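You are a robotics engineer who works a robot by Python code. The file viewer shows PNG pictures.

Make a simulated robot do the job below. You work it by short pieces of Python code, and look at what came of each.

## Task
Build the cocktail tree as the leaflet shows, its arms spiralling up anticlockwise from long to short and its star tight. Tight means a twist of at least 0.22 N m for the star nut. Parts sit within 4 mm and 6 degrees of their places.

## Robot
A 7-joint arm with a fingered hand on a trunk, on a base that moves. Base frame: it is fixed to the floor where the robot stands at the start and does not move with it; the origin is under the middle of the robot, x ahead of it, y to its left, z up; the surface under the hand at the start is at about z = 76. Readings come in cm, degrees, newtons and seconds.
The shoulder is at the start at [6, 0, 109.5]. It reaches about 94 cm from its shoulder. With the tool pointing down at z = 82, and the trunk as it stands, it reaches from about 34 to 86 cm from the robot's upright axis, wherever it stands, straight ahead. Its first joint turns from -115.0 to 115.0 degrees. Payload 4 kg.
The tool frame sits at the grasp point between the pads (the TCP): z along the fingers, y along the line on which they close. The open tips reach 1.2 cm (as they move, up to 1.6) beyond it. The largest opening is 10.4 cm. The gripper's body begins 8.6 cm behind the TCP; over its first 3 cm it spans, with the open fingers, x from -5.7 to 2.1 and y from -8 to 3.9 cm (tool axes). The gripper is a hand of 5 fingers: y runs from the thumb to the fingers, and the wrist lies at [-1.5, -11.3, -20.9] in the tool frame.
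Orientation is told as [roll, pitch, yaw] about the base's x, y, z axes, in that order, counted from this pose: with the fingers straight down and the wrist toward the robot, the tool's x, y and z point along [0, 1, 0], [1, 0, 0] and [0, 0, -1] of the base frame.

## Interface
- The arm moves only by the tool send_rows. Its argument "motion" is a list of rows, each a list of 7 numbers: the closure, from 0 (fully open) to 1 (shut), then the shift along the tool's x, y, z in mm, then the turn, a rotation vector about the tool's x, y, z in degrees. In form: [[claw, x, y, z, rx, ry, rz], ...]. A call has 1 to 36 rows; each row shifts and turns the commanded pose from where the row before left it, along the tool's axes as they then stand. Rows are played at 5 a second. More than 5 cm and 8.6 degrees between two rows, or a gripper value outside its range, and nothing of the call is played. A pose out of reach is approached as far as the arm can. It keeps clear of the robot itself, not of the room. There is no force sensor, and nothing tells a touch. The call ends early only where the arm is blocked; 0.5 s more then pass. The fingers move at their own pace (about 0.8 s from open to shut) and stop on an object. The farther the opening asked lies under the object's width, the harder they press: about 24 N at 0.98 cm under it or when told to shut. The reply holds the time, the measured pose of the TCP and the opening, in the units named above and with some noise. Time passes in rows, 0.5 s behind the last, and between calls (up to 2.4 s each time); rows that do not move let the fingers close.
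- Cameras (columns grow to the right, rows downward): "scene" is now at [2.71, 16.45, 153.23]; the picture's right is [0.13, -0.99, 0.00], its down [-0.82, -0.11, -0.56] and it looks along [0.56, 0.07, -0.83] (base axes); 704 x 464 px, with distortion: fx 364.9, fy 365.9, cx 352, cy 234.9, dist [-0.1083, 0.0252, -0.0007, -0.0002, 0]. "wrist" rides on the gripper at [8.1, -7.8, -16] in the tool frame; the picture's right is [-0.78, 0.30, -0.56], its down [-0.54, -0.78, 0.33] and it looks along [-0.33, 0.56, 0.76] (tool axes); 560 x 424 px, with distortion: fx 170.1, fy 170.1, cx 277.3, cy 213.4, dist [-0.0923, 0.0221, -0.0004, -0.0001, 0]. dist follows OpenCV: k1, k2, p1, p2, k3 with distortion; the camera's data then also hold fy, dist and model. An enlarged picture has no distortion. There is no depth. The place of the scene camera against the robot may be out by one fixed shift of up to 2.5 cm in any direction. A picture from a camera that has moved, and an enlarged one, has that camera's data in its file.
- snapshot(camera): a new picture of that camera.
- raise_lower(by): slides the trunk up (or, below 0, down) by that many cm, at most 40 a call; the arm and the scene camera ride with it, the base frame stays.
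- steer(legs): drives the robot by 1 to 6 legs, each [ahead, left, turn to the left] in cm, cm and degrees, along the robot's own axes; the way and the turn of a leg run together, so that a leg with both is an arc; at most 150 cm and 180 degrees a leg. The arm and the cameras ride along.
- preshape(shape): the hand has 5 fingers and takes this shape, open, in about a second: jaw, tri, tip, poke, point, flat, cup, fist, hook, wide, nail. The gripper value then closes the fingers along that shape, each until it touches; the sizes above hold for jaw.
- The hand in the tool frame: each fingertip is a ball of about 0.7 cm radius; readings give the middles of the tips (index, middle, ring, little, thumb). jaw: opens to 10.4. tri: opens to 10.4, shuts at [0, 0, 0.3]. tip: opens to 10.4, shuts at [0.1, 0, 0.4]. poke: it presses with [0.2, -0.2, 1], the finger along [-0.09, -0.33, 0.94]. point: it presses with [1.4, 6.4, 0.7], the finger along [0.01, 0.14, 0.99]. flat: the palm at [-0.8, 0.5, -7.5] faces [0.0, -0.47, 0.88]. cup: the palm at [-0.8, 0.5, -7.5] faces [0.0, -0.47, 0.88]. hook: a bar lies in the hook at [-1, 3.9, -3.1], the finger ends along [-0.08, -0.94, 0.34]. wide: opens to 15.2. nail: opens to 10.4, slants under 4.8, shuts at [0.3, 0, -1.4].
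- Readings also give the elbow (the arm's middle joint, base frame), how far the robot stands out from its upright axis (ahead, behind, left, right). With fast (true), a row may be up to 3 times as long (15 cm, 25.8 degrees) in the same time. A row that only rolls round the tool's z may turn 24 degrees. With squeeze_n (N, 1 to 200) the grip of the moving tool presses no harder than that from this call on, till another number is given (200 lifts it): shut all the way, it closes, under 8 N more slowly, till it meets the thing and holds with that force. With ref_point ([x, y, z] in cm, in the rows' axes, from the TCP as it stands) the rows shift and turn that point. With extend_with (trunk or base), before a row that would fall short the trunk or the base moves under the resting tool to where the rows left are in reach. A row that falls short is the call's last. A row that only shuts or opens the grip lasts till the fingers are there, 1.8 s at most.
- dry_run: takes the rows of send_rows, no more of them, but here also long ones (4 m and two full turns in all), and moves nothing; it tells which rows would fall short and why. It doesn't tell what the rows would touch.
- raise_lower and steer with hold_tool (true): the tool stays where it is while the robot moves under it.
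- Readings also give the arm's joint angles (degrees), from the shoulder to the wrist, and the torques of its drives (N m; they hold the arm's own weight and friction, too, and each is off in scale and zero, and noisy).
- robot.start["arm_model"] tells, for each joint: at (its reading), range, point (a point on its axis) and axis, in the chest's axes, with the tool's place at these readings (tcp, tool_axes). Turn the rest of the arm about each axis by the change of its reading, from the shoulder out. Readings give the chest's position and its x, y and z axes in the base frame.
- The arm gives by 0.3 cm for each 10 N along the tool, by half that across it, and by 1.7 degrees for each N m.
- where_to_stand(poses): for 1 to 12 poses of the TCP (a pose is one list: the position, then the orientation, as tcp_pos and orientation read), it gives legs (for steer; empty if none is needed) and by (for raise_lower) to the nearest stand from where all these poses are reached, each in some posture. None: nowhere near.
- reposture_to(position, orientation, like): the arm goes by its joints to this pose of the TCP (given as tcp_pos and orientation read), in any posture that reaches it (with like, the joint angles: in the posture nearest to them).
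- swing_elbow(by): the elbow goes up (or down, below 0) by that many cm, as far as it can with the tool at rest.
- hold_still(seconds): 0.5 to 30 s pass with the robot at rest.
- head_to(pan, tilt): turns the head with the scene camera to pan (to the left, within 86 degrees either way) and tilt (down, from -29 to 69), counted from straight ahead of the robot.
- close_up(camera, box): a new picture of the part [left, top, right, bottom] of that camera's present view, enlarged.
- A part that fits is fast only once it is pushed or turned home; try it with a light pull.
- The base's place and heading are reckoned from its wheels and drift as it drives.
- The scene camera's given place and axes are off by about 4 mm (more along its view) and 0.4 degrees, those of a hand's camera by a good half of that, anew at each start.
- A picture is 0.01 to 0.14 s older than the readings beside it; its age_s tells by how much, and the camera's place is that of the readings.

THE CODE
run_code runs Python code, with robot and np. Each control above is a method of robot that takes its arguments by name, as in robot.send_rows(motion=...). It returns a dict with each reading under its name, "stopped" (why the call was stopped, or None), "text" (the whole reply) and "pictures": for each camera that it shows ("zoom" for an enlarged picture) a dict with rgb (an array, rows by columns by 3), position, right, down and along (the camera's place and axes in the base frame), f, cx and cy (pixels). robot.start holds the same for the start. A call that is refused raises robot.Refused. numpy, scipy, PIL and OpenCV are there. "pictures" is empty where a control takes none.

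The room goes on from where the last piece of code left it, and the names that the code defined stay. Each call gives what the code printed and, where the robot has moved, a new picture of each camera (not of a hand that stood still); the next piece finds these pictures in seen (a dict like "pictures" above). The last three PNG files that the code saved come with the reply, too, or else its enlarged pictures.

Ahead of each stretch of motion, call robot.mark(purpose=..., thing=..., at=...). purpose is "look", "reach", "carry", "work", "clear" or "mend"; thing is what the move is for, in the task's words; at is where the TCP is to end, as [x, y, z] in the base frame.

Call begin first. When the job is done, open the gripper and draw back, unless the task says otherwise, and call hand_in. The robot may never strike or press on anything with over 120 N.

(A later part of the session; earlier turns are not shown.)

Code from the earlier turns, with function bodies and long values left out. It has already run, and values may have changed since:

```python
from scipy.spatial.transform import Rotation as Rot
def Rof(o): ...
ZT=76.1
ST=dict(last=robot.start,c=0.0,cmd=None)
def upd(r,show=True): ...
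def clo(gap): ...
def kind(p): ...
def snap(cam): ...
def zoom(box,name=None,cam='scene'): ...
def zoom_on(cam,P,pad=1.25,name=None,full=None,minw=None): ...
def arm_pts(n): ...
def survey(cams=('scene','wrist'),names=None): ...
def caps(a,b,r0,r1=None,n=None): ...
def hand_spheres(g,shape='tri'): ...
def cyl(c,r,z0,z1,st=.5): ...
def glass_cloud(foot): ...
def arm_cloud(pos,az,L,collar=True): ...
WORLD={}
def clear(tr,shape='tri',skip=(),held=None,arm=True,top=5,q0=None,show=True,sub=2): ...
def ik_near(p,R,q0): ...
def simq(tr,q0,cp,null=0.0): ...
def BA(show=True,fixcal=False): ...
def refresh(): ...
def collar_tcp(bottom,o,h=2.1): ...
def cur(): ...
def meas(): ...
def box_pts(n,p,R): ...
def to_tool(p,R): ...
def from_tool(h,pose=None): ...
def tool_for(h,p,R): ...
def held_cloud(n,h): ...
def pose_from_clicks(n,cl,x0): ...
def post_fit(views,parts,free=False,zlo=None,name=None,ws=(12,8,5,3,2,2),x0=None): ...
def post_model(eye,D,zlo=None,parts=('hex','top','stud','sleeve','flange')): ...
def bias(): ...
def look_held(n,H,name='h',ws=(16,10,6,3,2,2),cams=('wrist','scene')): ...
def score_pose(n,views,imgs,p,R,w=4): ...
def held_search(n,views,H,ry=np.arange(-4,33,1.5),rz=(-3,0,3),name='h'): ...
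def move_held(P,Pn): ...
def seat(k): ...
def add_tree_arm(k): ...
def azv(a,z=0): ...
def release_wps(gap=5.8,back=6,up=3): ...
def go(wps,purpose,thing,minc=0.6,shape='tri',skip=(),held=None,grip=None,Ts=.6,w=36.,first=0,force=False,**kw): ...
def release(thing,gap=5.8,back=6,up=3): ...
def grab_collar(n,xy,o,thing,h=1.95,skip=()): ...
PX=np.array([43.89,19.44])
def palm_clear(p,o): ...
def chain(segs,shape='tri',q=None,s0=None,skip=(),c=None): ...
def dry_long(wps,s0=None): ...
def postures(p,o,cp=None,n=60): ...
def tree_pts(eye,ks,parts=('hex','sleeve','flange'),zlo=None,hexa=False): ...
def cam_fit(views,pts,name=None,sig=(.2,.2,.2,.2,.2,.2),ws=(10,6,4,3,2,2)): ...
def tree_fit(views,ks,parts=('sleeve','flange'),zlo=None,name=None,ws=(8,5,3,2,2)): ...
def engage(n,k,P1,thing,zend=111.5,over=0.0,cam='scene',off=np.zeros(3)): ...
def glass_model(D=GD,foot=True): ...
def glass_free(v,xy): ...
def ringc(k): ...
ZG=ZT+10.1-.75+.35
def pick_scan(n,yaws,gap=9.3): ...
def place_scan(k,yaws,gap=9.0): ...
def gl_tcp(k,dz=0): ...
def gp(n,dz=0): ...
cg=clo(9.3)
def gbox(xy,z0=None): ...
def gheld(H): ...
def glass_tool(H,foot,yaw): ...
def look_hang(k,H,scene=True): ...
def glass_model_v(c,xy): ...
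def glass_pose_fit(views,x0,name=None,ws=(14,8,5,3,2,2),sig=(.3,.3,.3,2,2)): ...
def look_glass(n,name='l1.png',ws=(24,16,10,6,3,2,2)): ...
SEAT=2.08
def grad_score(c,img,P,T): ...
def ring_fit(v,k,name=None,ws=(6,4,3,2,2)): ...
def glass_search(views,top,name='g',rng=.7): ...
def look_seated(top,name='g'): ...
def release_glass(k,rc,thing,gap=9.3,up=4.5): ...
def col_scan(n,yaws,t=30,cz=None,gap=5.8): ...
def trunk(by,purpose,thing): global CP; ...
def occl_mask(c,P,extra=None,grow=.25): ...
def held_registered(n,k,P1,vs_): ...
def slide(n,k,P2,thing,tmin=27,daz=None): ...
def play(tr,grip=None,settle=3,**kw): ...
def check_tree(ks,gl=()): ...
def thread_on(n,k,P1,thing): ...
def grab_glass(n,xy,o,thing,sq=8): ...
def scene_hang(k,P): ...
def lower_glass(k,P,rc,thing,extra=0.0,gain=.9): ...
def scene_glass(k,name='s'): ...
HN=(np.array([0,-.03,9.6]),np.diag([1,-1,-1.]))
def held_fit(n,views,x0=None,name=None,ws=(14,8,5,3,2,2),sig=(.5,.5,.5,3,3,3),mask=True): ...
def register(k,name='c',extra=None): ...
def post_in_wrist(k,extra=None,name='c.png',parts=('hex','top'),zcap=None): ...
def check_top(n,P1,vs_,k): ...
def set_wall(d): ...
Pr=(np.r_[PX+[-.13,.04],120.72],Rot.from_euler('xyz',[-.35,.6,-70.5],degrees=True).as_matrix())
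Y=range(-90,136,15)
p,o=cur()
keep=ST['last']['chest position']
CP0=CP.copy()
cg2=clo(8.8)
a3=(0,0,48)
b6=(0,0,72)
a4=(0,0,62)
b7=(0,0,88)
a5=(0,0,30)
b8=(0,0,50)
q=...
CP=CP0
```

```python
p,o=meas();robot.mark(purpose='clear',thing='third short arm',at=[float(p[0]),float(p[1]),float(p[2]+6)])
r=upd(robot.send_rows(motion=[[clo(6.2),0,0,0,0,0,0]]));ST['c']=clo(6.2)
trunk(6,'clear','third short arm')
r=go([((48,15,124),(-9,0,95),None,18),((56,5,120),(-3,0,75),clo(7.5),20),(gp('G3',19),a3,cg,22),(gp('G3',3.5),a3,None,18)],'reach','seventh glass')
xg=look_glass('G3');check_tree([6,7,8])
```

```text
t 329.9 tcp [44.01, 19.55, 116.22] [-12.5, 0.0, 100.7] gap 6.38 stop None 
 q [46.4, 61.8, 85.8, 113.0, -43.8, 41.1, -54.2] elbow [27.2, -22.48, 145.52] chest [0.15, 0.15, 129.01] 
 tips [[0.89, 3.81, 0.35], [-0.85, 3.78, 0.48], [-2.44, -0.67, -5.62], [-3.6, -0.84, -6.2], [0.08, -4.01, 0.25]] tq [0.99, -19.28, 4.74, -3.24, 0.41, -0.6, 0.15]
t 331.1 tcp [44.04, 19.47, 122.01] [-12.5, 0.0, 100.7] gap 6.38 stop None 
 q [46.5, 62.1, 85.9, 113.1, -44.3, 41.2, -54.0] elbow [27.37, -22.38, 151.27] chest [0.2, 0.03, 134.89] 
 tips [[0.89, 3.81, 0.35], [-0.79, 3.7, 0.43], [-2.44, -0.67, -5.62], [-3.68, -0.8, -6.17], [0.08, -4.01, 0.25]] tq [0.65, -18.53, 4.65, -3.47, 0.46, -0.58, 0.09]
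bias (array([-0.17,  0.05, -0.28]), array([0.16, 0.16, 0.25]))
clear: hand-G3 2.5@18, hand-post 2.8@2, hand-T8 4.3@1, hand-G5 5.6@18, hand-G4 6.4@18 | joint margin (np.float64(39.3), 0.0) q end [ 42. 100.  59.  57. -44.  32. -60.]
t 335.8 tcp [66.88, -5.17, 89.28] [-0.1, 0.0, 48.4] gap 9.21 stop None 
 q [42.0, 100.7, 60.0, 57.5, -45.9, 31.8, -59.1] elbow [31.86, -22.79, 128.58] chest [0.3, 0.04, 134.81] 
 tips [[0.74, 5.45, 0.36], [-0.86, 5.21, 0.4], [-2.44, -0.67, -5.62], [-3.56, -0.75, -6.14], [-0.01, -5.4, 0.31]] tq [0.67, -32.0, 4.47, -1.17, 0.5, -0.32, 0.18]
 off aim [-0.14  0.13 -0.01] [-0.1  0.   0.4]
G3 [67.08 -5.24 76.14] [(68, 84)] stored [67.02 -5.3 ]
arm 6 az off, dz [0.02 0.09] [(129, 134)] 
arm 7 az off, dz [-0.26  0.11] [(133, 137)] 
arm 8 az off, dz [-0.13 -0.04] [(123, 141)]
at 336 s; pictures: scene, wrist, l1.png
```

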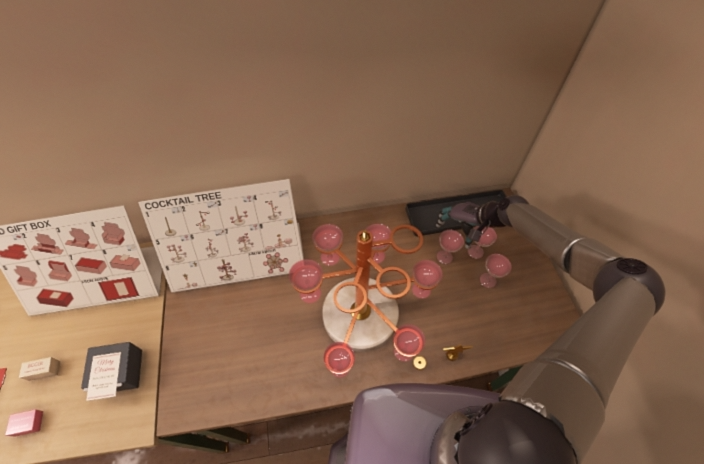

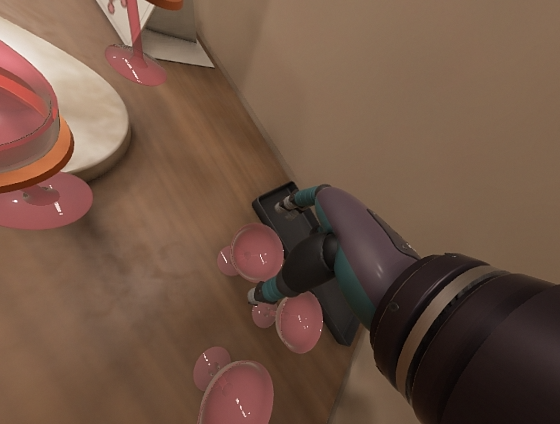

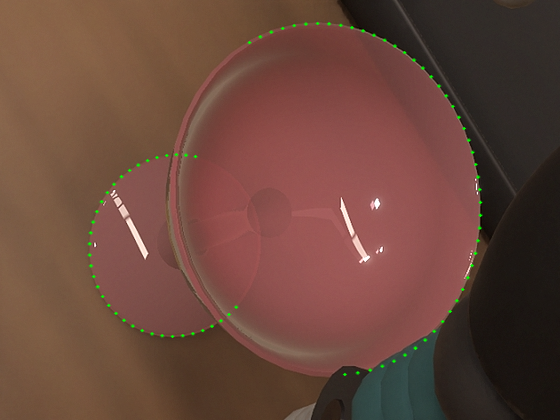

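```python
def tool_cam(): return snap('wrist')['position']-Rof(meas()[1])@np.array([8.1,-7.8,-16])
def grab_glass(n,xy,o,thing,sq=8):
    b,bo=bias();bc=tool_cam()-cur()[0];print('bias',b,bc);b=np.r_[bc[:2],.5*(b[2]+bc[2])]
    g=np.r_[xy,ZG]-Rof(o)@[0,-.03,0]-0.9*b;o=np.array(o)-0.7*bo*[1,1,0]
    r=go([(g+[0,0,2.2],o,None,8),(g,o,None,6)],'reach',thing,skip=(n,),grip=1.0,Ts=.4,minc=.3,squeeze_n=sq)
    x0=(np.r_[xy,ZT],np.eye(3));v=zoom_on('wrist',gbox(xy),1.15)
    P=glass_pose_fit([v],x0,name=None,sig=(.3,.3,.05,.4,.4));Rt=Rof(meas()[1]);h=Rt.T@(P[0]-tool_cam());WORLD.pop(n);print('in hand',h)
    return (np.r_[0,-.03,h[2]],HN[1])
H=grab_glass('G3',xg[:2],a3,'seventh glass')
tp,to=glass_tool(H,ringc(6)+[0,0,1.1],72);p,o=cur()
r=go([(p+[0,0,3],o,None,10),(p+[0,0,20],o,None,22),((53,2,127.5),(0,0,60),None,22),((38,11,128),to,None,22),(tp+[-.5,-1,8],to,None,18),(tp+[0,0,2],to,None,14),(tp,to,None,8)],'carry','seventh glass',held=gheld(H))
P,rc=look_hang(6,H)
```

```text
bias [-0.14  0.13 -0.01] [0.13 0.17 0.08]
clear: hand-G5 4.4@5, hand-G4 5.6@5, hand-H2 7.2@5, hand-tray 7.6@5, hand-table 8.5@5 | joint margin (np.float64(49.4), 5.0) q end [ 41. 106.  61.  52. -45.  32. -64.]
t 339.3 tcp [66.97, -5.13, 85.62] [0.1, 0.1, 47.9] gap 6.5 stop None 
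 q [40.9, 105.9, 61.7, 52.6, -47.4, 31.8, -61.9] elbow [31.29, -22.21, 125.14] chest [0.31, 0.04, 134.82] 
 tips [[0.88, 3.92, 0.35], [-0.81, 3.83, 0.43], [-2.51, -0.77, -6.3], [-3.57, -0.8, -6.84], [-0.08, -4.23, 0.29]] tq [0.94, -32.04, 4.28, -0.47, 0.5, -0.37, 0.15]
 off aim [-0.01  0.23 -0.14] [ 0.03  0.1  -0.1 ]
glass foot [67.11 -5.43 76.11] rim [67.14 -5.37 86.21] tilt [0.18 0.37] [(58, 84)]
in hand [-0.15 -0.15  9.62]
clear: held-T6 1.6@25, held-T7 3.1@22.5, held-G5 3.3@0, held-post 3.8@25, held-T8 3.9@25 | joint margin (np.float64(20.8), 25.0) q end [ 40.  37.  71. 131. -30.  11. -25.]
t 345.5 tcp [34.97, 21.19, 118.02] [-0.1, 0.0, 72.0] gap 6.46 stop None 
 q [39.5, 37.6, 70.2, 131.5, -34.8, 10.7, -20.8] elbow [22.47, -13.79, 162.82] chest [0.11, 0.01, 134.94] 
 tips [[0.93, 3.83, 0.47], [-0.81, 3.83, 0.43], [-2.47, -0.39, -6.56], [-3.74, -0.52, -6.98], [-0.08, -4.23, 0.29]] tq [1.37, -13.0, 2.36, -3.66, 0.03, -0.79, 0.08]
 off aim [-0.1  -0.03 -0.17] [-0.1  0.   0. ]
ring 6 off [-0.02  0.13  0.01] [(83, 129)]
glass foot [ 34.99  21.22 108.43] rim [ 35.07  21.24 118.53] tilt [0.49 0.11] [(29, 84), (54, 84)]
foot - ring [-0.05 -0.1   0.95]
at 345 s; pictures: scene, wrist, l1.png, l2.png
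```

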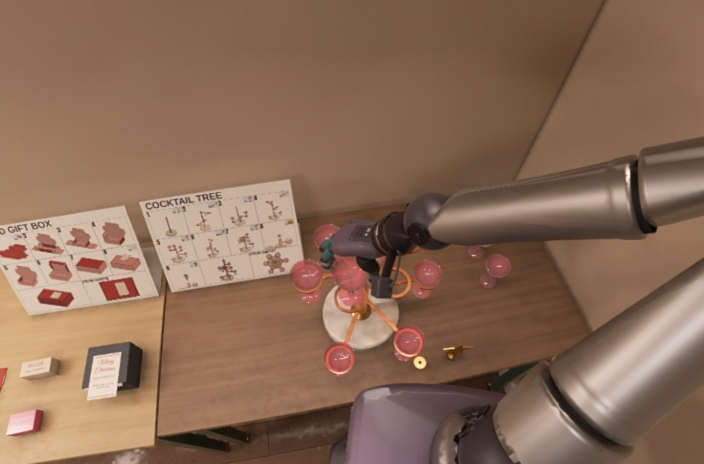

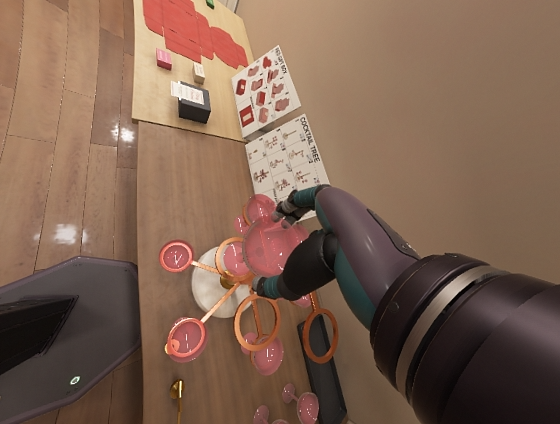

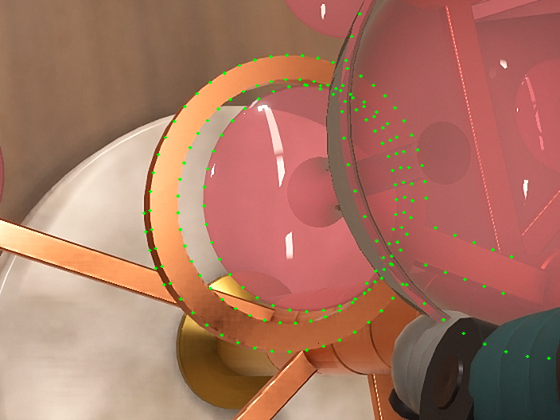

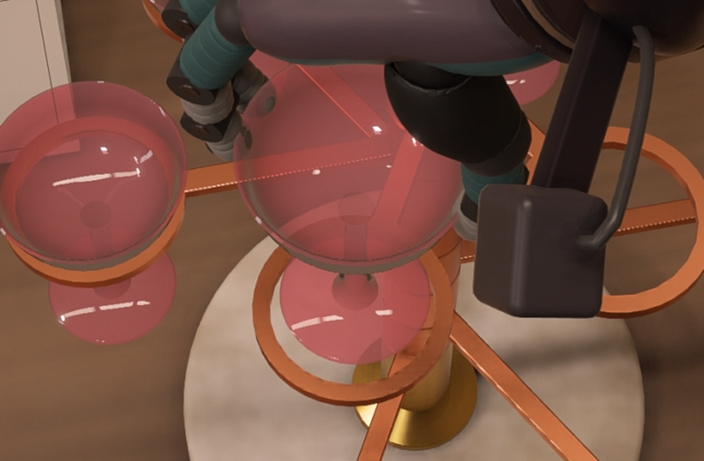

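```python
import inspect
print(P,rc,H,cur(),CP)
```

```text
(array([ 34.99,  21.22, 108.43]), array([[ 1.  , -0.  ,  0.01],
       [-0.  ,  1.  ,  0.  ],
       [-0.01, -0.  ,  1.  ]])) [ 35.04  21.32 107.48] (array([ 0.  , -0.03,  9.62]), array([[ 1.,  0.,  0.],
       [ 0., -1.,  0.],
       [ 0.,  0., -1.]])) (array([ 35.07,  21.22, 118.19]), array([ 0.,  0., 72.])) [  0.1   0.  135.5]
at 345 s; pictures: none, as the robot has not moved
```

```python
Pn=lower_glass(6,P,rc,'seventh glass')
```

```text
clear: hand-post 2.0@10, hand-T8 2.0@10, hand-T7 2.0@8, hand-T5 5.8@10, hand-H5 6.3@10 | joint margin (np.float64(20.3), 5.0) q end [ 17.  43.  41. 131. -38.  -8. -23.]
t 347.7 tcp [34.97, 21.4, 109.11] [-0.5, -0.1, 72.0] gap 6.46 stop None 
 q [16.3, 43.0, 40.7, 131.5, -37.6, -8.8, -22.9] elbow [28.87, -6.46, 160.43] chest [0.12, 0.04, 134.95] 
 tips [[0.93, 3.83, 0.47], [-0.81, 3.83, 0.43], [-2.47, -0.39, -6.56], [-3.74, -0.52, -6.98], [0.07, -4.25, 0.28]] tq [0.76, -16.91, 1.26, -2.24, -0.1, -0.56, 0.04]
 off aim [-0.07  0.11 -0.1 ] [-0.11  0.13 -0.  ]
glass foot [35.16 21.25 99.49] rim [ 35.04  21.92 109.57] tilt [-0.64  3.78] [(40, 84)]
in hand now [-0.14 -0.1   9.62]
at 348 s; pictures: scene, wrist, g0.png
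```

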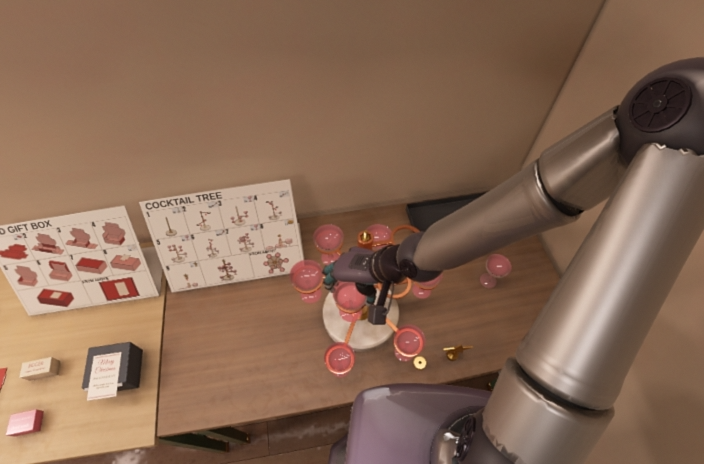

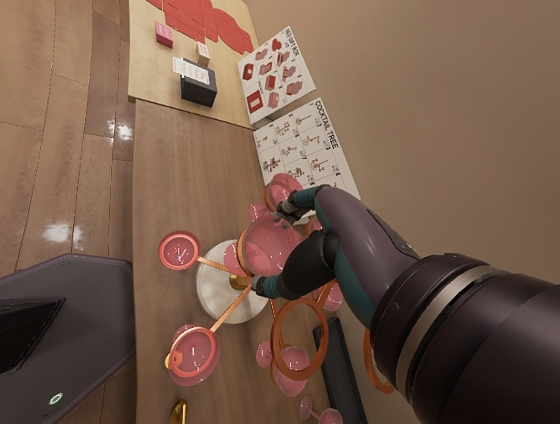

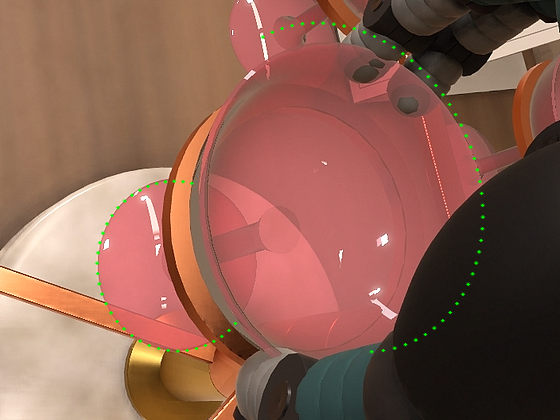

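```python
top=rc+[0,0,SEAT]
vw=zoom_on('wrist',gbox(top[:2],top[2]-10.1),1.2)
x0=from_tool(H)
P2=glass_pose_fit([vw],x0,name='g',sig=(.1,.1,.15,2,2),ws=(10,6,3,2,2))
print(P2[0],P2[0]+P2[1]@[0,0,10.1]-rc)
```

```text
glass foot [35.11 21.28 99.65] rim [ 35.06  21.26 109.75] tilt [-0.29 -0.07] [(51, 84)]
[35.11 21.28 99.65] [ 0.02 -0.06  2.27]
at 348 s; pictures: g0.png
```

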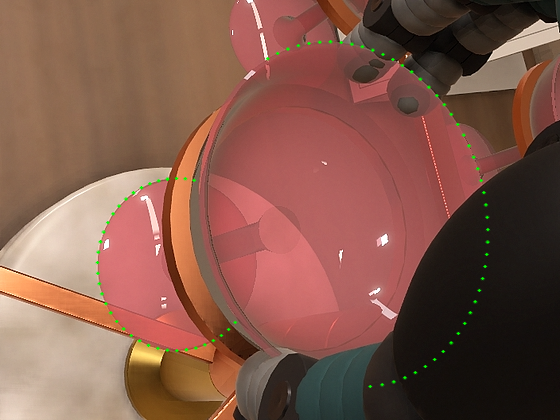

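```python
def look_seated2(k,rc,H):
    top=rc+[0,0,SEAT];vw=zoom_on('wrist',gbox(top[:2],top[2]-10.1),1.2)
    P2=glass_pose_fit([vw],from_tool(H),name='g',sig=(.1,.1,.15,2,2),ws=(10,6,3,2,2));print('rim over ring',P2[0]+P2[1]@[0,0,10.1]-rc);return P2
Pr=release_glass(6,rc,'seventh glass',gap=8.8,up=4.5)
```

```text
t 350.2 tcp [35.07, 21.43, 113.6] [-0.5, -0.1, 72.0] gap 8.82 stop None 
 q [27.5, 39.1, 54.6, 132.2, -38.3, 0.4, -20.2] elbow [25.6, -10.22, 162.14] chest [0.12, 0.03, 134.94] 
 tips [[0.89, 5.08, 0.39], [-0.88, 5.13, 0.44], [-2.49, -0.7, -5.66], [-3.7, -0.75, -6.2], [0.04, -5.18, 0.29]] tq [1.19, -14.98, 2.0, -3.08, -0.05, -0.61, 0.08]
 off aim [ 0.03  0.14 -0.11] [-0.11  0.13 -0.  ]
glass foot [35.2  21.24 99.68] rim [ 35.15  21.26 109.78] tilt [-0.29  0.1 ] [(66, 84)]
rim over ring [ 0.11 -0.06  2.3 ]
at 350 s; pictures: scene, wrist, g0.png
```

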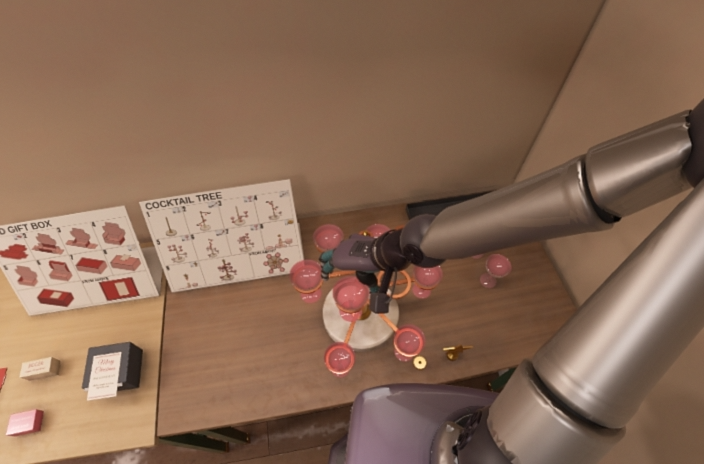

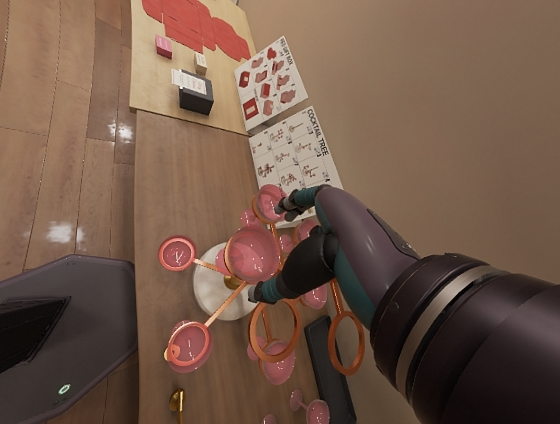

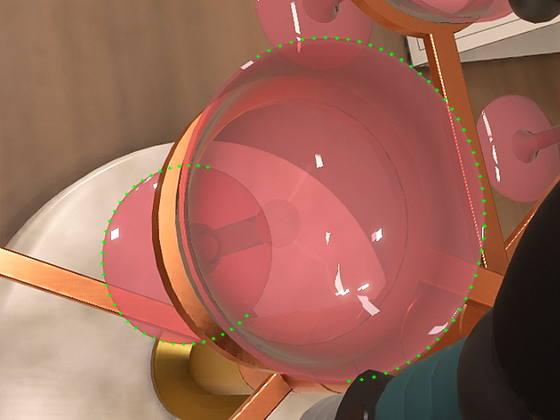

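```python
b6=(0,0,72);a4=(0,0,62);b7=(0,0,88);a5=(0,0,30);b8=(0,0,50);cg=clo(9.3);cg2=clo(8.8)
r=go([(gl_tcp(6,11),b6,None,14),((44,4,120),b6,None,25),(gp('G4',20),a4,cg,25),(gp('G4',3.5),a4,cg,18)],'reach','eighth glass')
xg=look_glass('G4')
```

```text
clear: hand-post 1.9@5.5, hand-T8 2.1@0, hand-G4 2.5@21, hand-T7 3.2@0, hand-H6 3.3@0 | joint margin (np.float64(20.2), 0.0) q end [ 55. 103.  64.  50. -40.  53. -90.]
t 355.6 tcp [60.14, -19.04, 89.0] [0.1, 0.2, 62.2] gap 9.22 stop None 
 q [55.8, 104.7, 66.1, 50.6, -44.1, 53.4, -88.4] elbow [25.22, -27.97, 126.41] chest [0.2, -0.14, 135.12] 
 tips [[0.93, 5.3, 0.48], [-0.89, 5.34, 0.41], [-2.49, -0.7, -5.66], [-3.7, -0.75, -6.2], [0.04, -5.4, 0.3]] tq [0.98, -32.14, 3.85, -0.12, 0.69, -0.13, 0.18]
 off aim [-0.1   0.   -0.29] [0.1 0.2 0.2]
G4 [ 60.47 -19.03  76.11] [(67, 84)] stored [ 60.24 -19.04]
at 356 s; pictures: scene, wrist, l1.png
```

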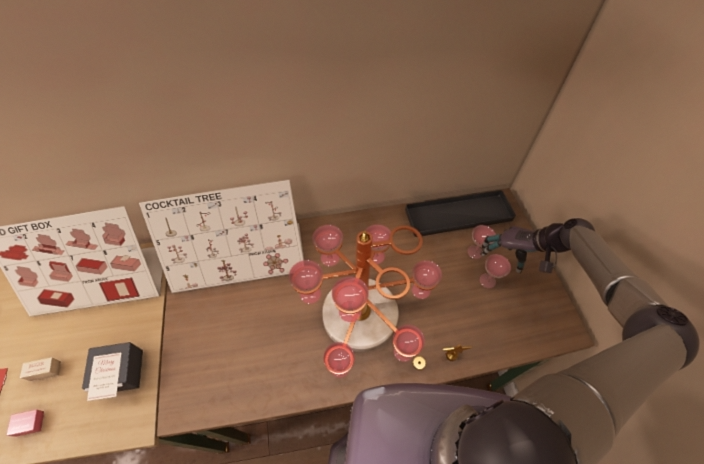

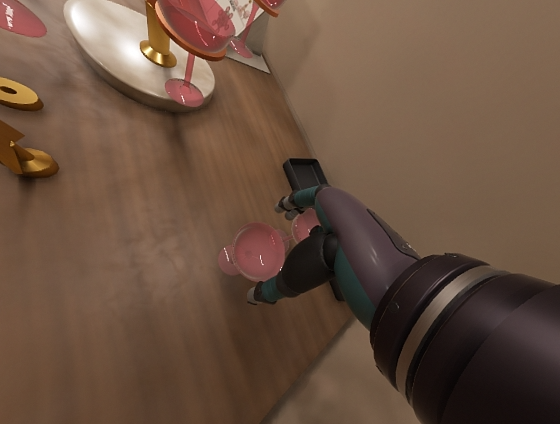

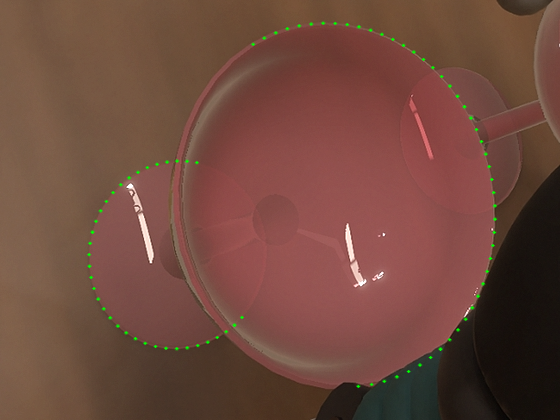

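```python
ZW2={}
ZW2['a']=zoom((0,60,100,190),'cs.png','wrist')
H=grab_glass('G4',xg[:2],a4,'eighth glass')
```

```text
bias [-0.1   0.   -0.29] [ 0.19  0.   -0.24]
clear: hand-G5 2.3@5, hand-table 8.8@5, fore-wallR 10.8@3.5, hand-wallR 10.9@2.5, hand-H2 16.4@0 | joint margin (np.float64(42.7), 5.0) q end [ 53. 108.  66.  45. -43.  54. -92.]
t 359.0 tcp [60.35, -18.92, 85.81] [-0.1, -0.1, 62.1] gap 6.66 stop None 
 q [53.6, 108.5, 66.4, 45.0, -43.2, 53.4, -92.4] elbow [25.93, -26.84, 124.07] chest [0.21, -0.14, 135.12] 
 tips [[0.91, 4.05, 0.4], [-0.83, 3.99, 0.36], [-2.49, -0.72, -6.24], [-3.66, -0.69, -6.8], [-0.01, -4.14, 0.3]] tq [0.92, -32.24, 3.84, -0.18, 0.83, 0.0, 0.15]
 off aim [ 0.03  0.08 -0.22] [-0.03  0.04  0.1 ]
glass foot [ 60.49 -19.06  76.12] rim [ 60.63 -18.99  86.22] tilt [0.78 0.37] [(61, 84)]
in hand [ 0.06 -0.11  9.84]
at 359 s; pictures: scene, wrist, cs.png
```

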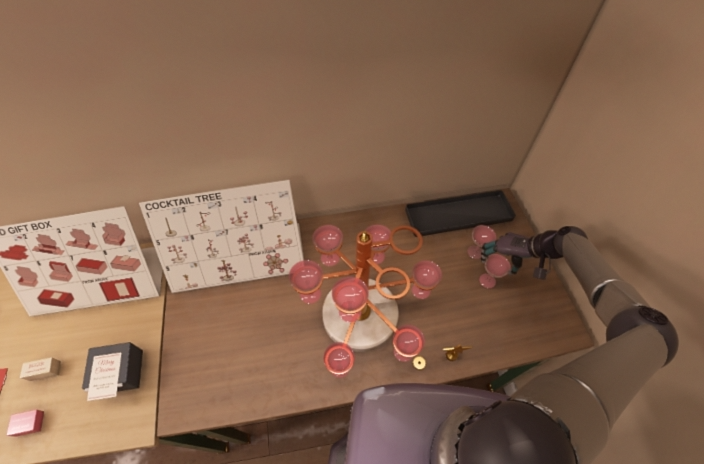

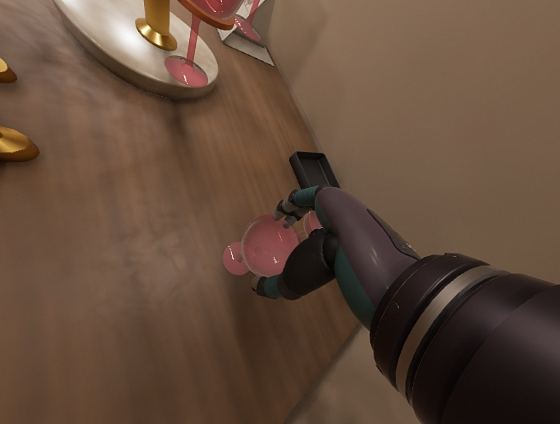

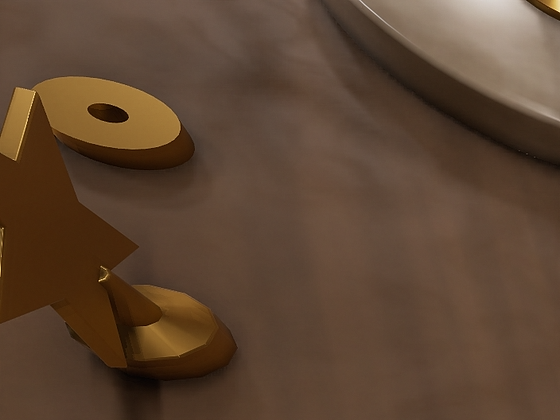

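```python
tp,to=glass_tool(H,ringc(7)+[0,0,1.1],88);p,o=cur();print(tp,to)
r=go([(p+[0,0,3],o,None,8),(p+[0,0,20],o,None,22),((46,0,126),(0,0,80),None,25),(tp+[0,0,2.5],to,None,18),(tp,to,None,8)],'carry','eighth glass',held=gheld(H))
P,rc=look_hang(7,H)
```

```text
[ 37.96  12.7  121.81] [ 0.  0. 88.]
clear: held-T8 1.4@16.5, held-T7 1.6@21, hand-G5 2.8@0, held-G5 3.2@0, held-H6 3.7@21 | joint margin (np.float64(29.9), 21.0) q end [ 61.  53.  84. 122. -27.  40. -55.]
t 364.3 tcp [37.82, 12.9, 121.67] [-0.1, -0.3, 87.8] gap 6.63 stop None 
 q [61.7, 57.6, 87.4, 122.6, -34.2, 42.2, -48.7] elbow [20.16, -25.86, 153.82] chest [0.21, 0.04, 134.77] 
 tips [[0.91, 3.99, 0.37], [-0.83, 3.99, 0.36], [-2.46, -0.45, -6.56], [-3.75, -0.58, -7.02], [-0.01, -4.14, 0.3]] tq [1.24, -15.8, 4.43, -3.22, 0.61, -0.46, 0.1]
 off aim [-0.14  0.2  -0.14] [-0.1 -0.3 -0.2]
ring 7 off [0.11 0.14 0.07] [(97, 128)]
glass foot [ 37.93  12.75 111.94] rim [ 38.01  12.78 122.04] tilt [0.44 0.17] [(33, 84), (52, 84)]
foot - ring [-0.14 -0.07  1.  ]
at 364 s; pictures: scene, wrist, l1.png, l2.png
```

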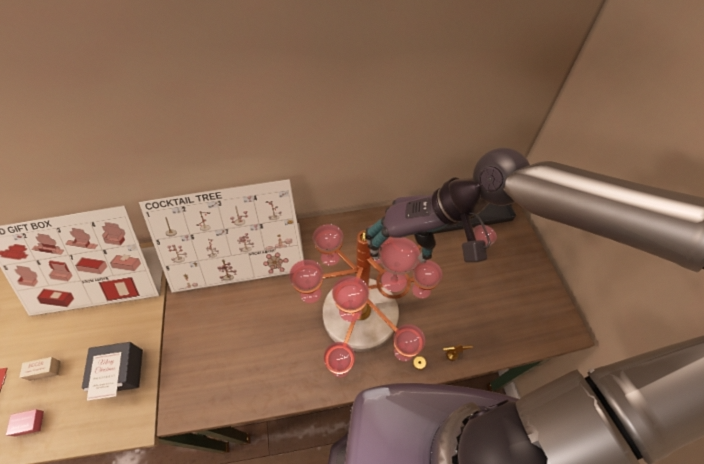

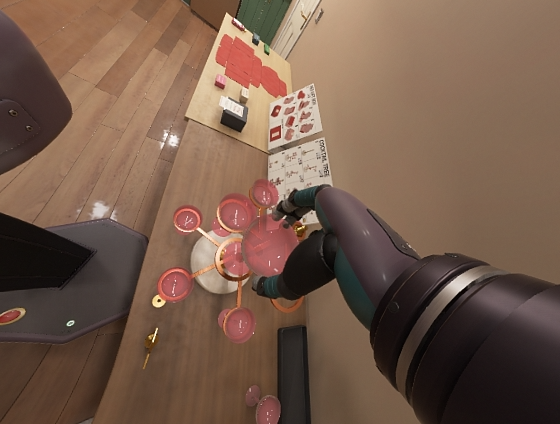

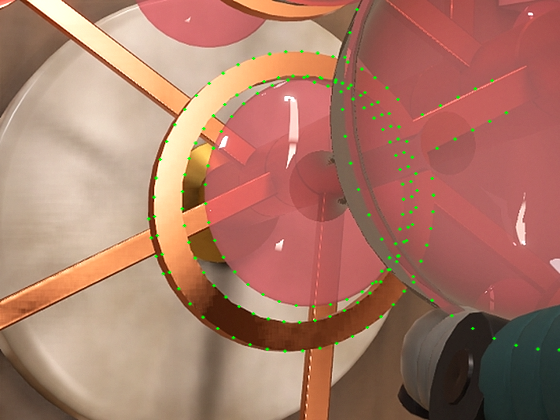

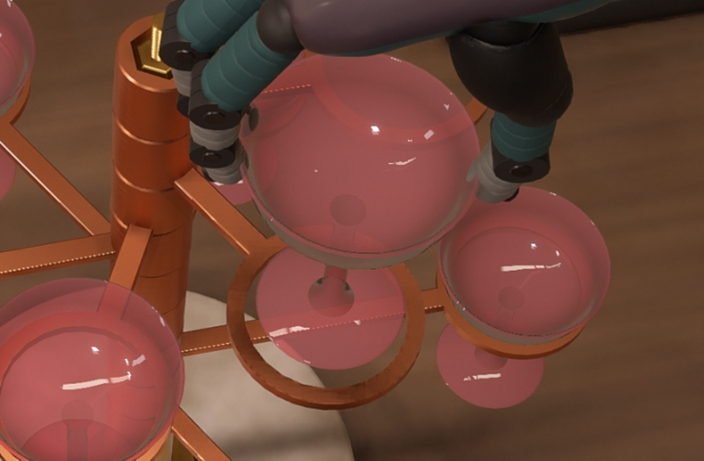

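```python
ZW2['b']=zoom((130,280,190,380),'cs.png','wrist')
def look_seated(top,name='g'):
    vw=zoom_on('wrist',gbox(top[:2],top[2]-10.1),1.2)
    P2=glass_pose_fit([vw],from_tool(H),name=name,sig=(.1,.1,.15,2,2),ws=(10,6,3,2,2));print('rim off its seat',P2[0]+P2[1]@[0,0,10.1]-top);return P2,vw
Pn=lower_glass(7,P,rc,'eighth glass')
```

```text
clear: hand-post 1.4@9, hand-T8 1.4@8, hand-H6 4.4@10, hand-T6 5.1@10, hand-T5 7.6@10 | joint margin (np.float64(28.1), 6.5) q end [ 54.  62.  71. 124. -42.  30. -52.]
t 366.6 tcp [37.83, 12.82, 112.68] [-0.3, -0.4, 87.9] gap 6.61 stop None 
 q [54.4, 62.8, 71.0, 124.4, -43.4, 29.7, -50.6] elbow [24.27, -25.38, 151.11] chest [0.17, -0.0, 134.77] 
 tips [[0.91, 3.99, 0.37], [-0.94, 3.91, 0.41], [-2.46, -0.45, -6.56], [-3.75, -0.58, -7.02], [-0.03, -4.14, 0.34]] tq [0.59, -17.54, 3.97, -2.47, 0.26, -0.68, 0.02]
 off aim [-0.2   0.08 -0.12] [ 0.09 -0.23 -0.1 ]
glass foot [ 38.02  12.72 103.05] rim [ 37.98  12.81 113.15] tilt [-0.18  0.52] [(56, 84)]
rim off its seat [-0.09 -0.    0.12]
in hand now [-0.14 -0.16  9.63]
at 367 s; pictures: scene, wrist, cs.png, g0.png
```

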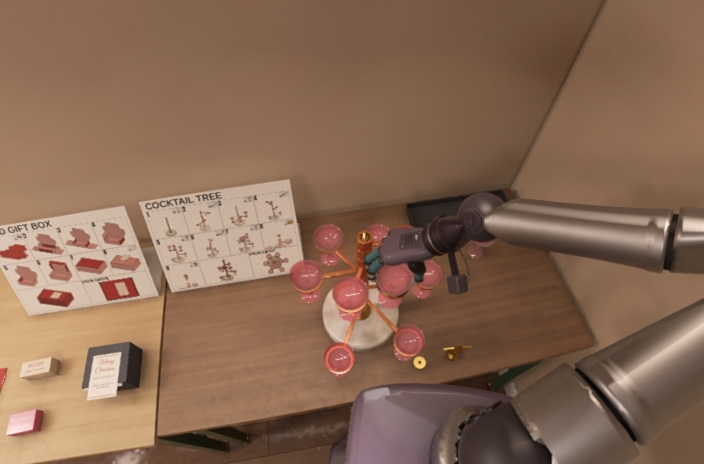

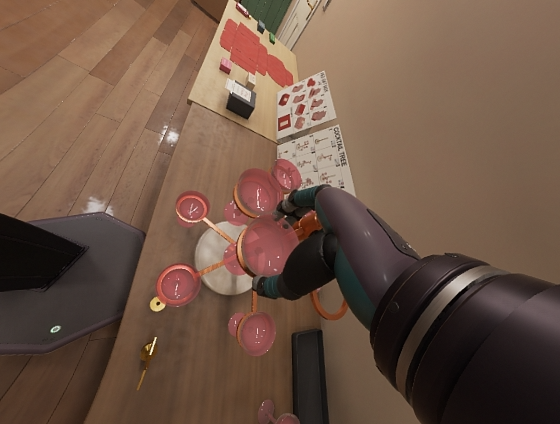

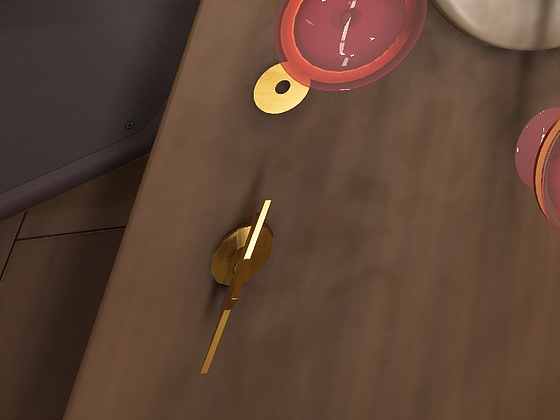

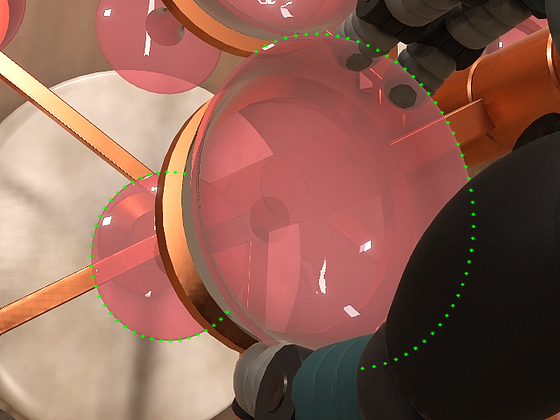

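```python
ZW2['c']=zoom((125,280,185,400),'cs.png','wrist')
p,o=cur()
for g in (6.6,8.2,8.8):
    clear(np.array([np.r_[p,o,clo(g)],np.r_[p+[0,0,2.5],o,clo(g)],np.r_[p+[0,0,5],o,clo(g)]]),skip=('H7','T7'))
```

```text
clear: hand-T8 1.4@0, hand-post 1.4@0, hand-H6 2.4@0, hand-T6 3.8@0, hand-T5 6.0@0 | joint margin (np.float64(28.2), 0.5) q end [ 59.  59.  80. 123. -37.  37. -51.]
clear: hand-T8 1.4@0, hand-post 1.4@0, hand-H6 2.2@0, hand-T6 3.4@0, hand-T5 5.8@0 | joint margin (np.float64(28.2), 0.5) q end [ 59.  59.  80. 123. -37.  37. -51.]
clear: hand-T8 1.4@0, hand-post 1.4@0, hand-H6 2.2@0, hand-T6 3.3@0, hand-T5 5.8@0 | joint margin (np.float64(28.2), 0.5) q end [ 59.  59.  80. 123. -37.  37. -51.]
at 367 s; pictures: cs.png
```

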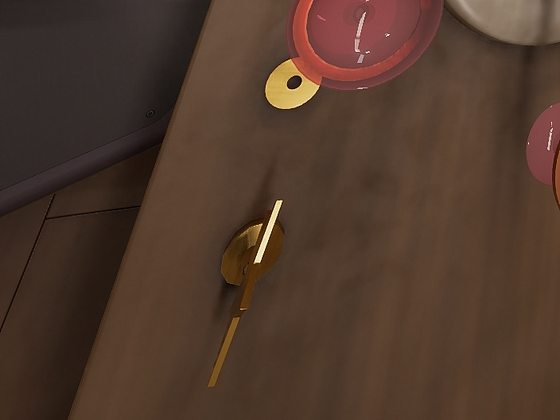

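```python
Pr=release_glass(7,rc,'eighth glass',gap=8.8,up=4.5)
```

```text
t 368.9 tcp [37.74, 12.88, 117.11] [-0.3, -0.2, 87.8] gap 8.76 stop None 
 q [58.1, 60.1, 79.4, 124.3, -39.5, 35.5, -49.1] elbow [22.12, -25.8, 152.33] chest [0.21, 0.04, 134.81] 
 tips [[0.88, 5.1, 0.48], [-0.9, 5.14, 0.34], [-2.51, -0.64, -5.51], [-3.72, -0.82, -6.21], [0.02, -5.22, 0.38]] tq [1.09, -17.63, 4.19, -2.77, 0.52, -0.4, 0.17]
 off aim [-0.29  0.14 -0.19] [ 0.09 -0.03 -0.2 ]
glass foot [ 37.97  12.84 103.02] rim [ 37.95  12.84 113.12] tilt [-0.15 -0.01] [(72, 84)]
rim over ring [-0.13  0.03  2.17]
at 369 s; pictures: scene, wrist, g0.png
```

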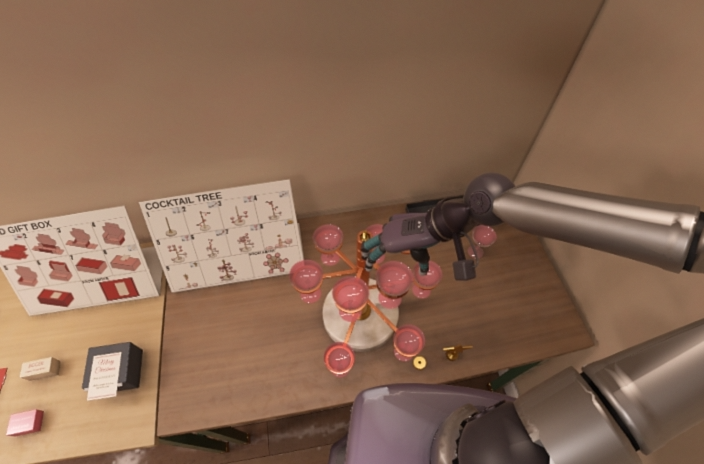

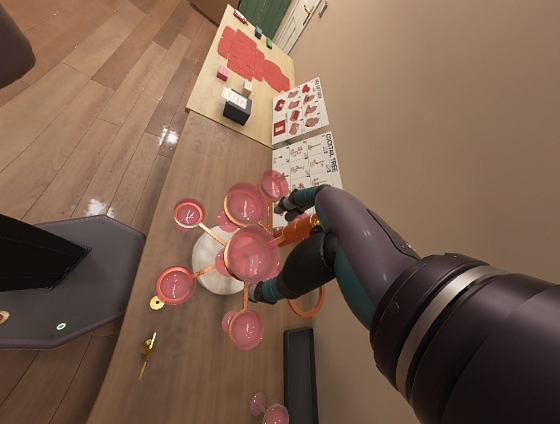

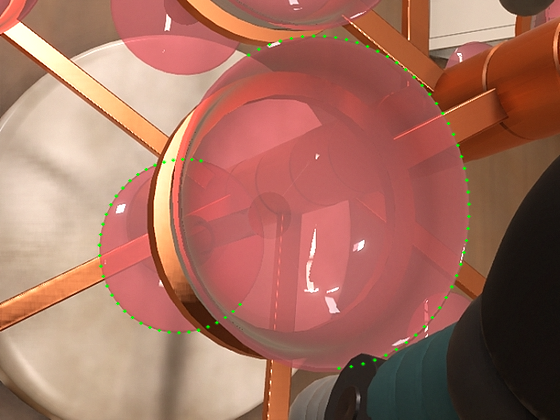

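```python
r=go([(gl_tcp(7,8),b7,None,14),((50,2,120),(0,0,65),None,25),(gp('G5',20),a5,cg,25),(gp('G5',3.5),a5,cg,18)],'reach','ninth glass')
xg=look_glass('G5')
```

```text
clear: hand-G5 2.5@19, hand-post 2.6@2.5, hand-T8 2.6@2.5, hand-H7 3.5@0, hand-T7 4.0@0 | joint margin (np.float64(28.4), 0.0) q end [ 43. 101.  57.  45. -38.  30. -55.]
t 374.1 tcp [70.44, -15.29, 88.92] [0.0, -0.1, 30.0] gap 9.24 stop None 
 q [42.9, 101.9, 58.0, 45.3, -40.4, 29.9, -54.3] elbow [31.65, -23.39, 127.91] chest [0.3, -0.02, 135.16] 
 tips [[0.94, 5.28, 0.47], [-0.9, 5.32, 0.44], [-2.51, -0.64, -5.51], [-3.72, -0.82, -6.21], [-0.04, -5.49, 0.26]] tq [1.25, -34.06, 3.39, -1.47, 0.38, -0.48, 0.19]
 off aim [ 0.02  0.29 -0.37] [ 0.  -0.1  0. ]
G5 [ 70.5 -15.5  76.1] [(65, 84)] stored [ 70.42 -15.58]
at 374 s; pictures: scene, wrist, l1.png
```

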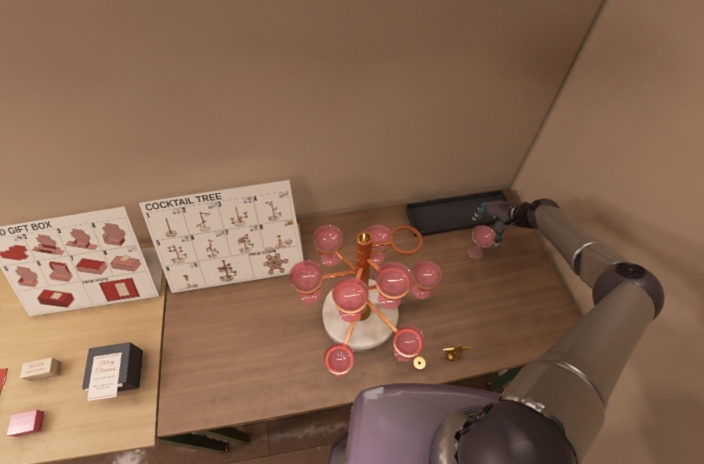

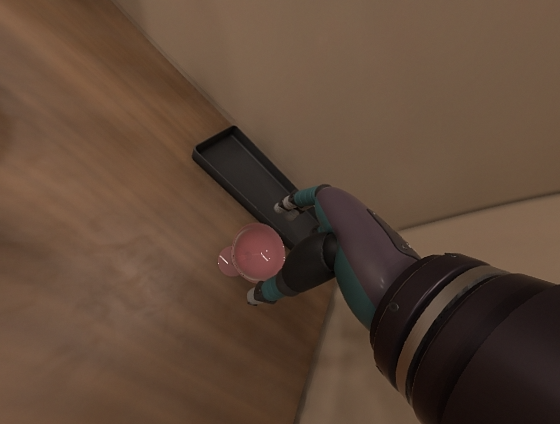

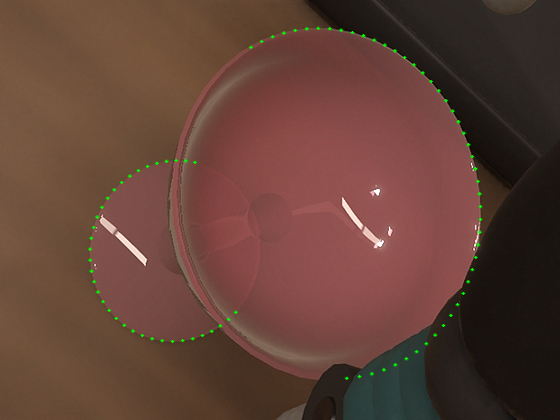

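```python
H=grab_glass('G5',xg[:2],a5,'ninth glass')
```

```text
bias [ 0.02  0.29 -0.37] [ 0.12  0.19 -0.28]
clear: hand-tray 7.6@5, hand-table 8.9@5, hand-H2 13.8@5, hand-T2 15.4@5, fore-wallR 16.0@3.5 | joint margin (np.float64(37.3), 5.0) q end [ 41. 106.  60.  39. -39.  31. -59.]
t 377.7 tcp [70.21, -15.46, 85.81] [0.0, -0.1, 30.0] gap 6.61 stop None 
 q [41.2, 106.4, 59.6, 39.9, -39.5, 30.3, -58.6] elbow [31.15, -22.14, 125.62] chest [0.3, -0.02, 135.16] 
 tips [[0.86, 3.94, 0.37], [-0.85, 4.04, 0.4], [-2.51, -0.67, -6.3], [-3.66, -0.8, -6.81], [0.05, -4.21, 0.29]] tq [0.98, -34.38, 3.52, -1.6, 0.48, -0.4, 0.14]
 off aim [-0.2   0.19 -0.27] [ 0.   -0.17  0.  ]
glass foot [ 70.46 -15.63  76.1 ] rim [ 70.49 -15.62  86.2 ] tilt [0.14 0.07] [(58, 84)]
in hand [-0.09 -0.1   9.81]
at 378 s; pictures: scene, wrist, 758_zoom.png
```

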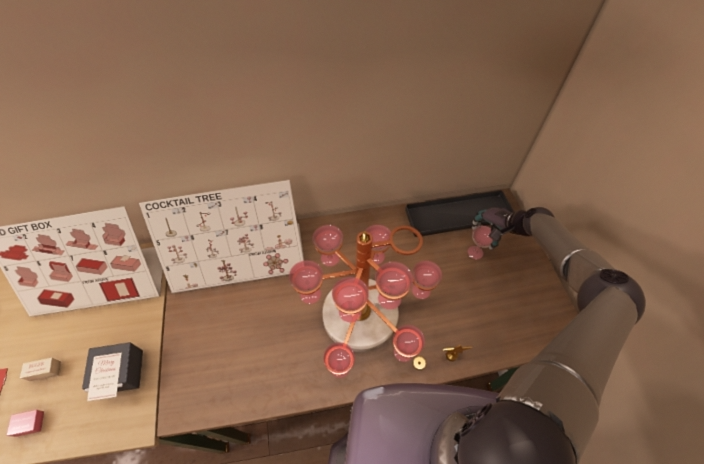

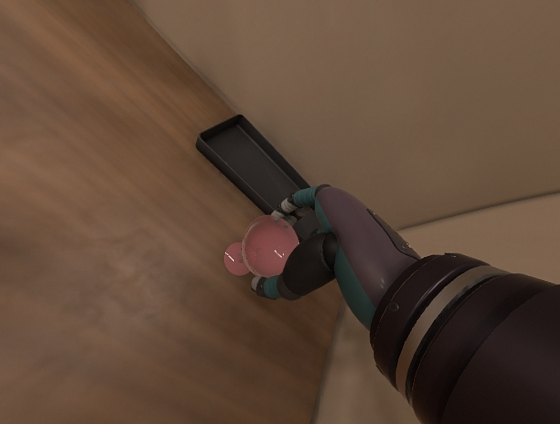

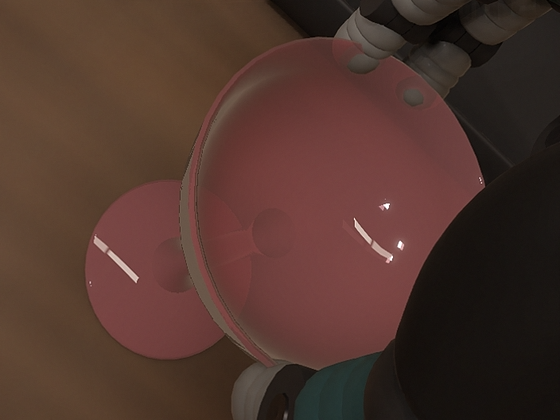

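```python
tp,to=glass_tool(H,ringc(8)+[0,0,1.1],50);p,o=cur();print(tp,to)
r=go([(p+[0,0,3],o,None,8),(p+[0,0,20],o,None,22),((54,4,128),(0,0,45),None,25),(tp+[0,0,2.5],to,None,18),(tp,to,None,8)],'carry','ninth glass',held=gheld(H))
P,rc=look_hang(8,H)
```

```text
[ 46.81  10.94 125.18] [ 0.  0. 50.]
clear: held-T8 1.5@20, held-H7 3.7@20, held-post 4.8@19, held-T7 5.1@20, held-T6 7.0@20 | joint margin (np.float64(34.3), 20.0) q end [ 59.  36.  77. 118. -26.  25. -24.]
t 382.2 tcp [46.56, 11.3, 124.99] [0.1, -0.2, 50.0] gap 6.58 stop None 
 q [59.4, 37.6, 78.5, 118.1, -29.1, 25.0, -20.3] elbow [16.95, -18.55, 162.84] chest [0.19, 0.03, 134.96] 
 tips [[0.86, 3.94, 0.37], [-0.85, 4.04, 0.4], [-2.5, -0.44, -6.43], [-3.7, -0.58, -7.09], [0.05, -4.21, 0.29]] tq [1.09, -14.09, 3.17, -5.18, 0.18, -0.73, 0.11]
 off aim [-0.25  0.36 -0.19] [ 0.1 -0.2  0. ]
ring 8 off [ 0.09 -0.01 -0.04] [(90, 129)]
glass foot [ 46.34  11.02 115.17] rim [ 46.53  11.47 125.26] tilt [1.09 2.56] [(12, 84), (19, 84)]
foot - ring [-0.54  0.12  0.94]
at 382 s; pictures: scene, wrist, l1.png, l2.png
```

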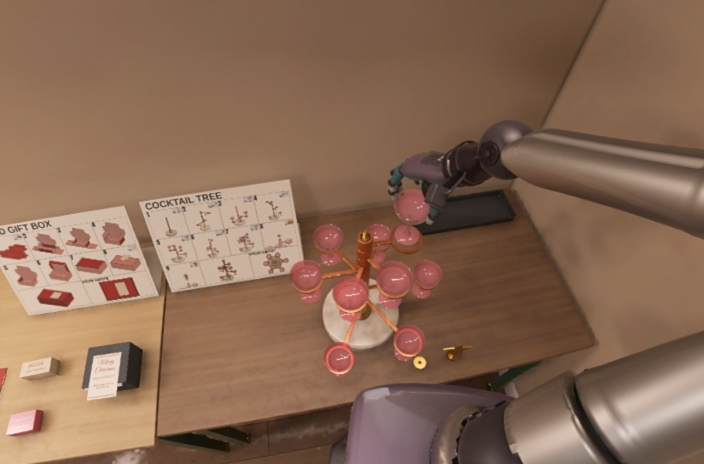

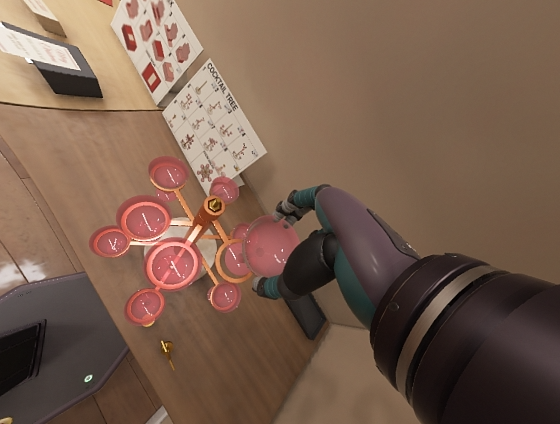

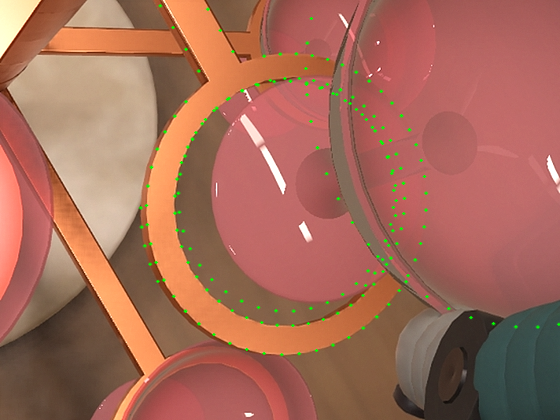

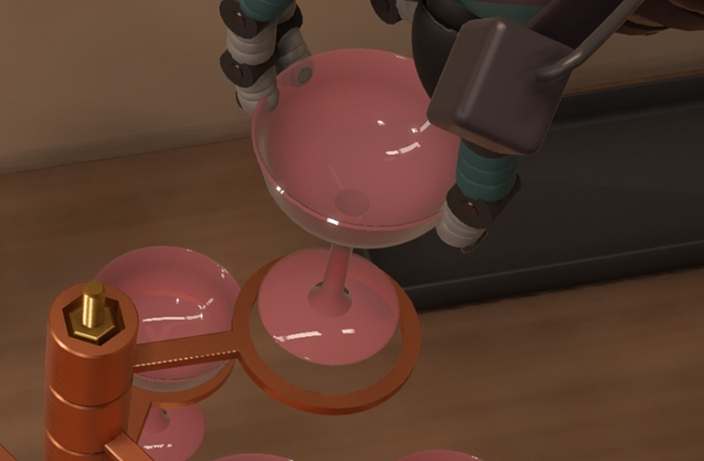

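```python
print(from_tool(H)[0],tool_cam(),meas())
x0=from_tool(H);vg=zoom_on('wrist',gbox(x0[0][:2],x0[0][2]),1.1);vw=ST['vw']
P=glass_search([vw,vg],x0[0]+[0,0,10.1],name='g',rng=.35);print(P[0]-rc)
ZP={};ZP['w1']=zoom((195,185,235,225),'ps.png','wrist')
```

```text
[ 46.55  11.31 115.18] [ 46.91  11.17 124.96] (array([ 46.56,  11.3 , 124.99]), array([ 0.1, -0.2, 50. ]))
glass foot [ 47.13  10.99 115.06] rim [ 47.21  11.07 125.16] tilt [0.48 0.4 ] [(30, 84), (49, 84)]
[0.25 0.09 0.83]
at 382 s; pictures: g0.png, g1.png, ps.png
```

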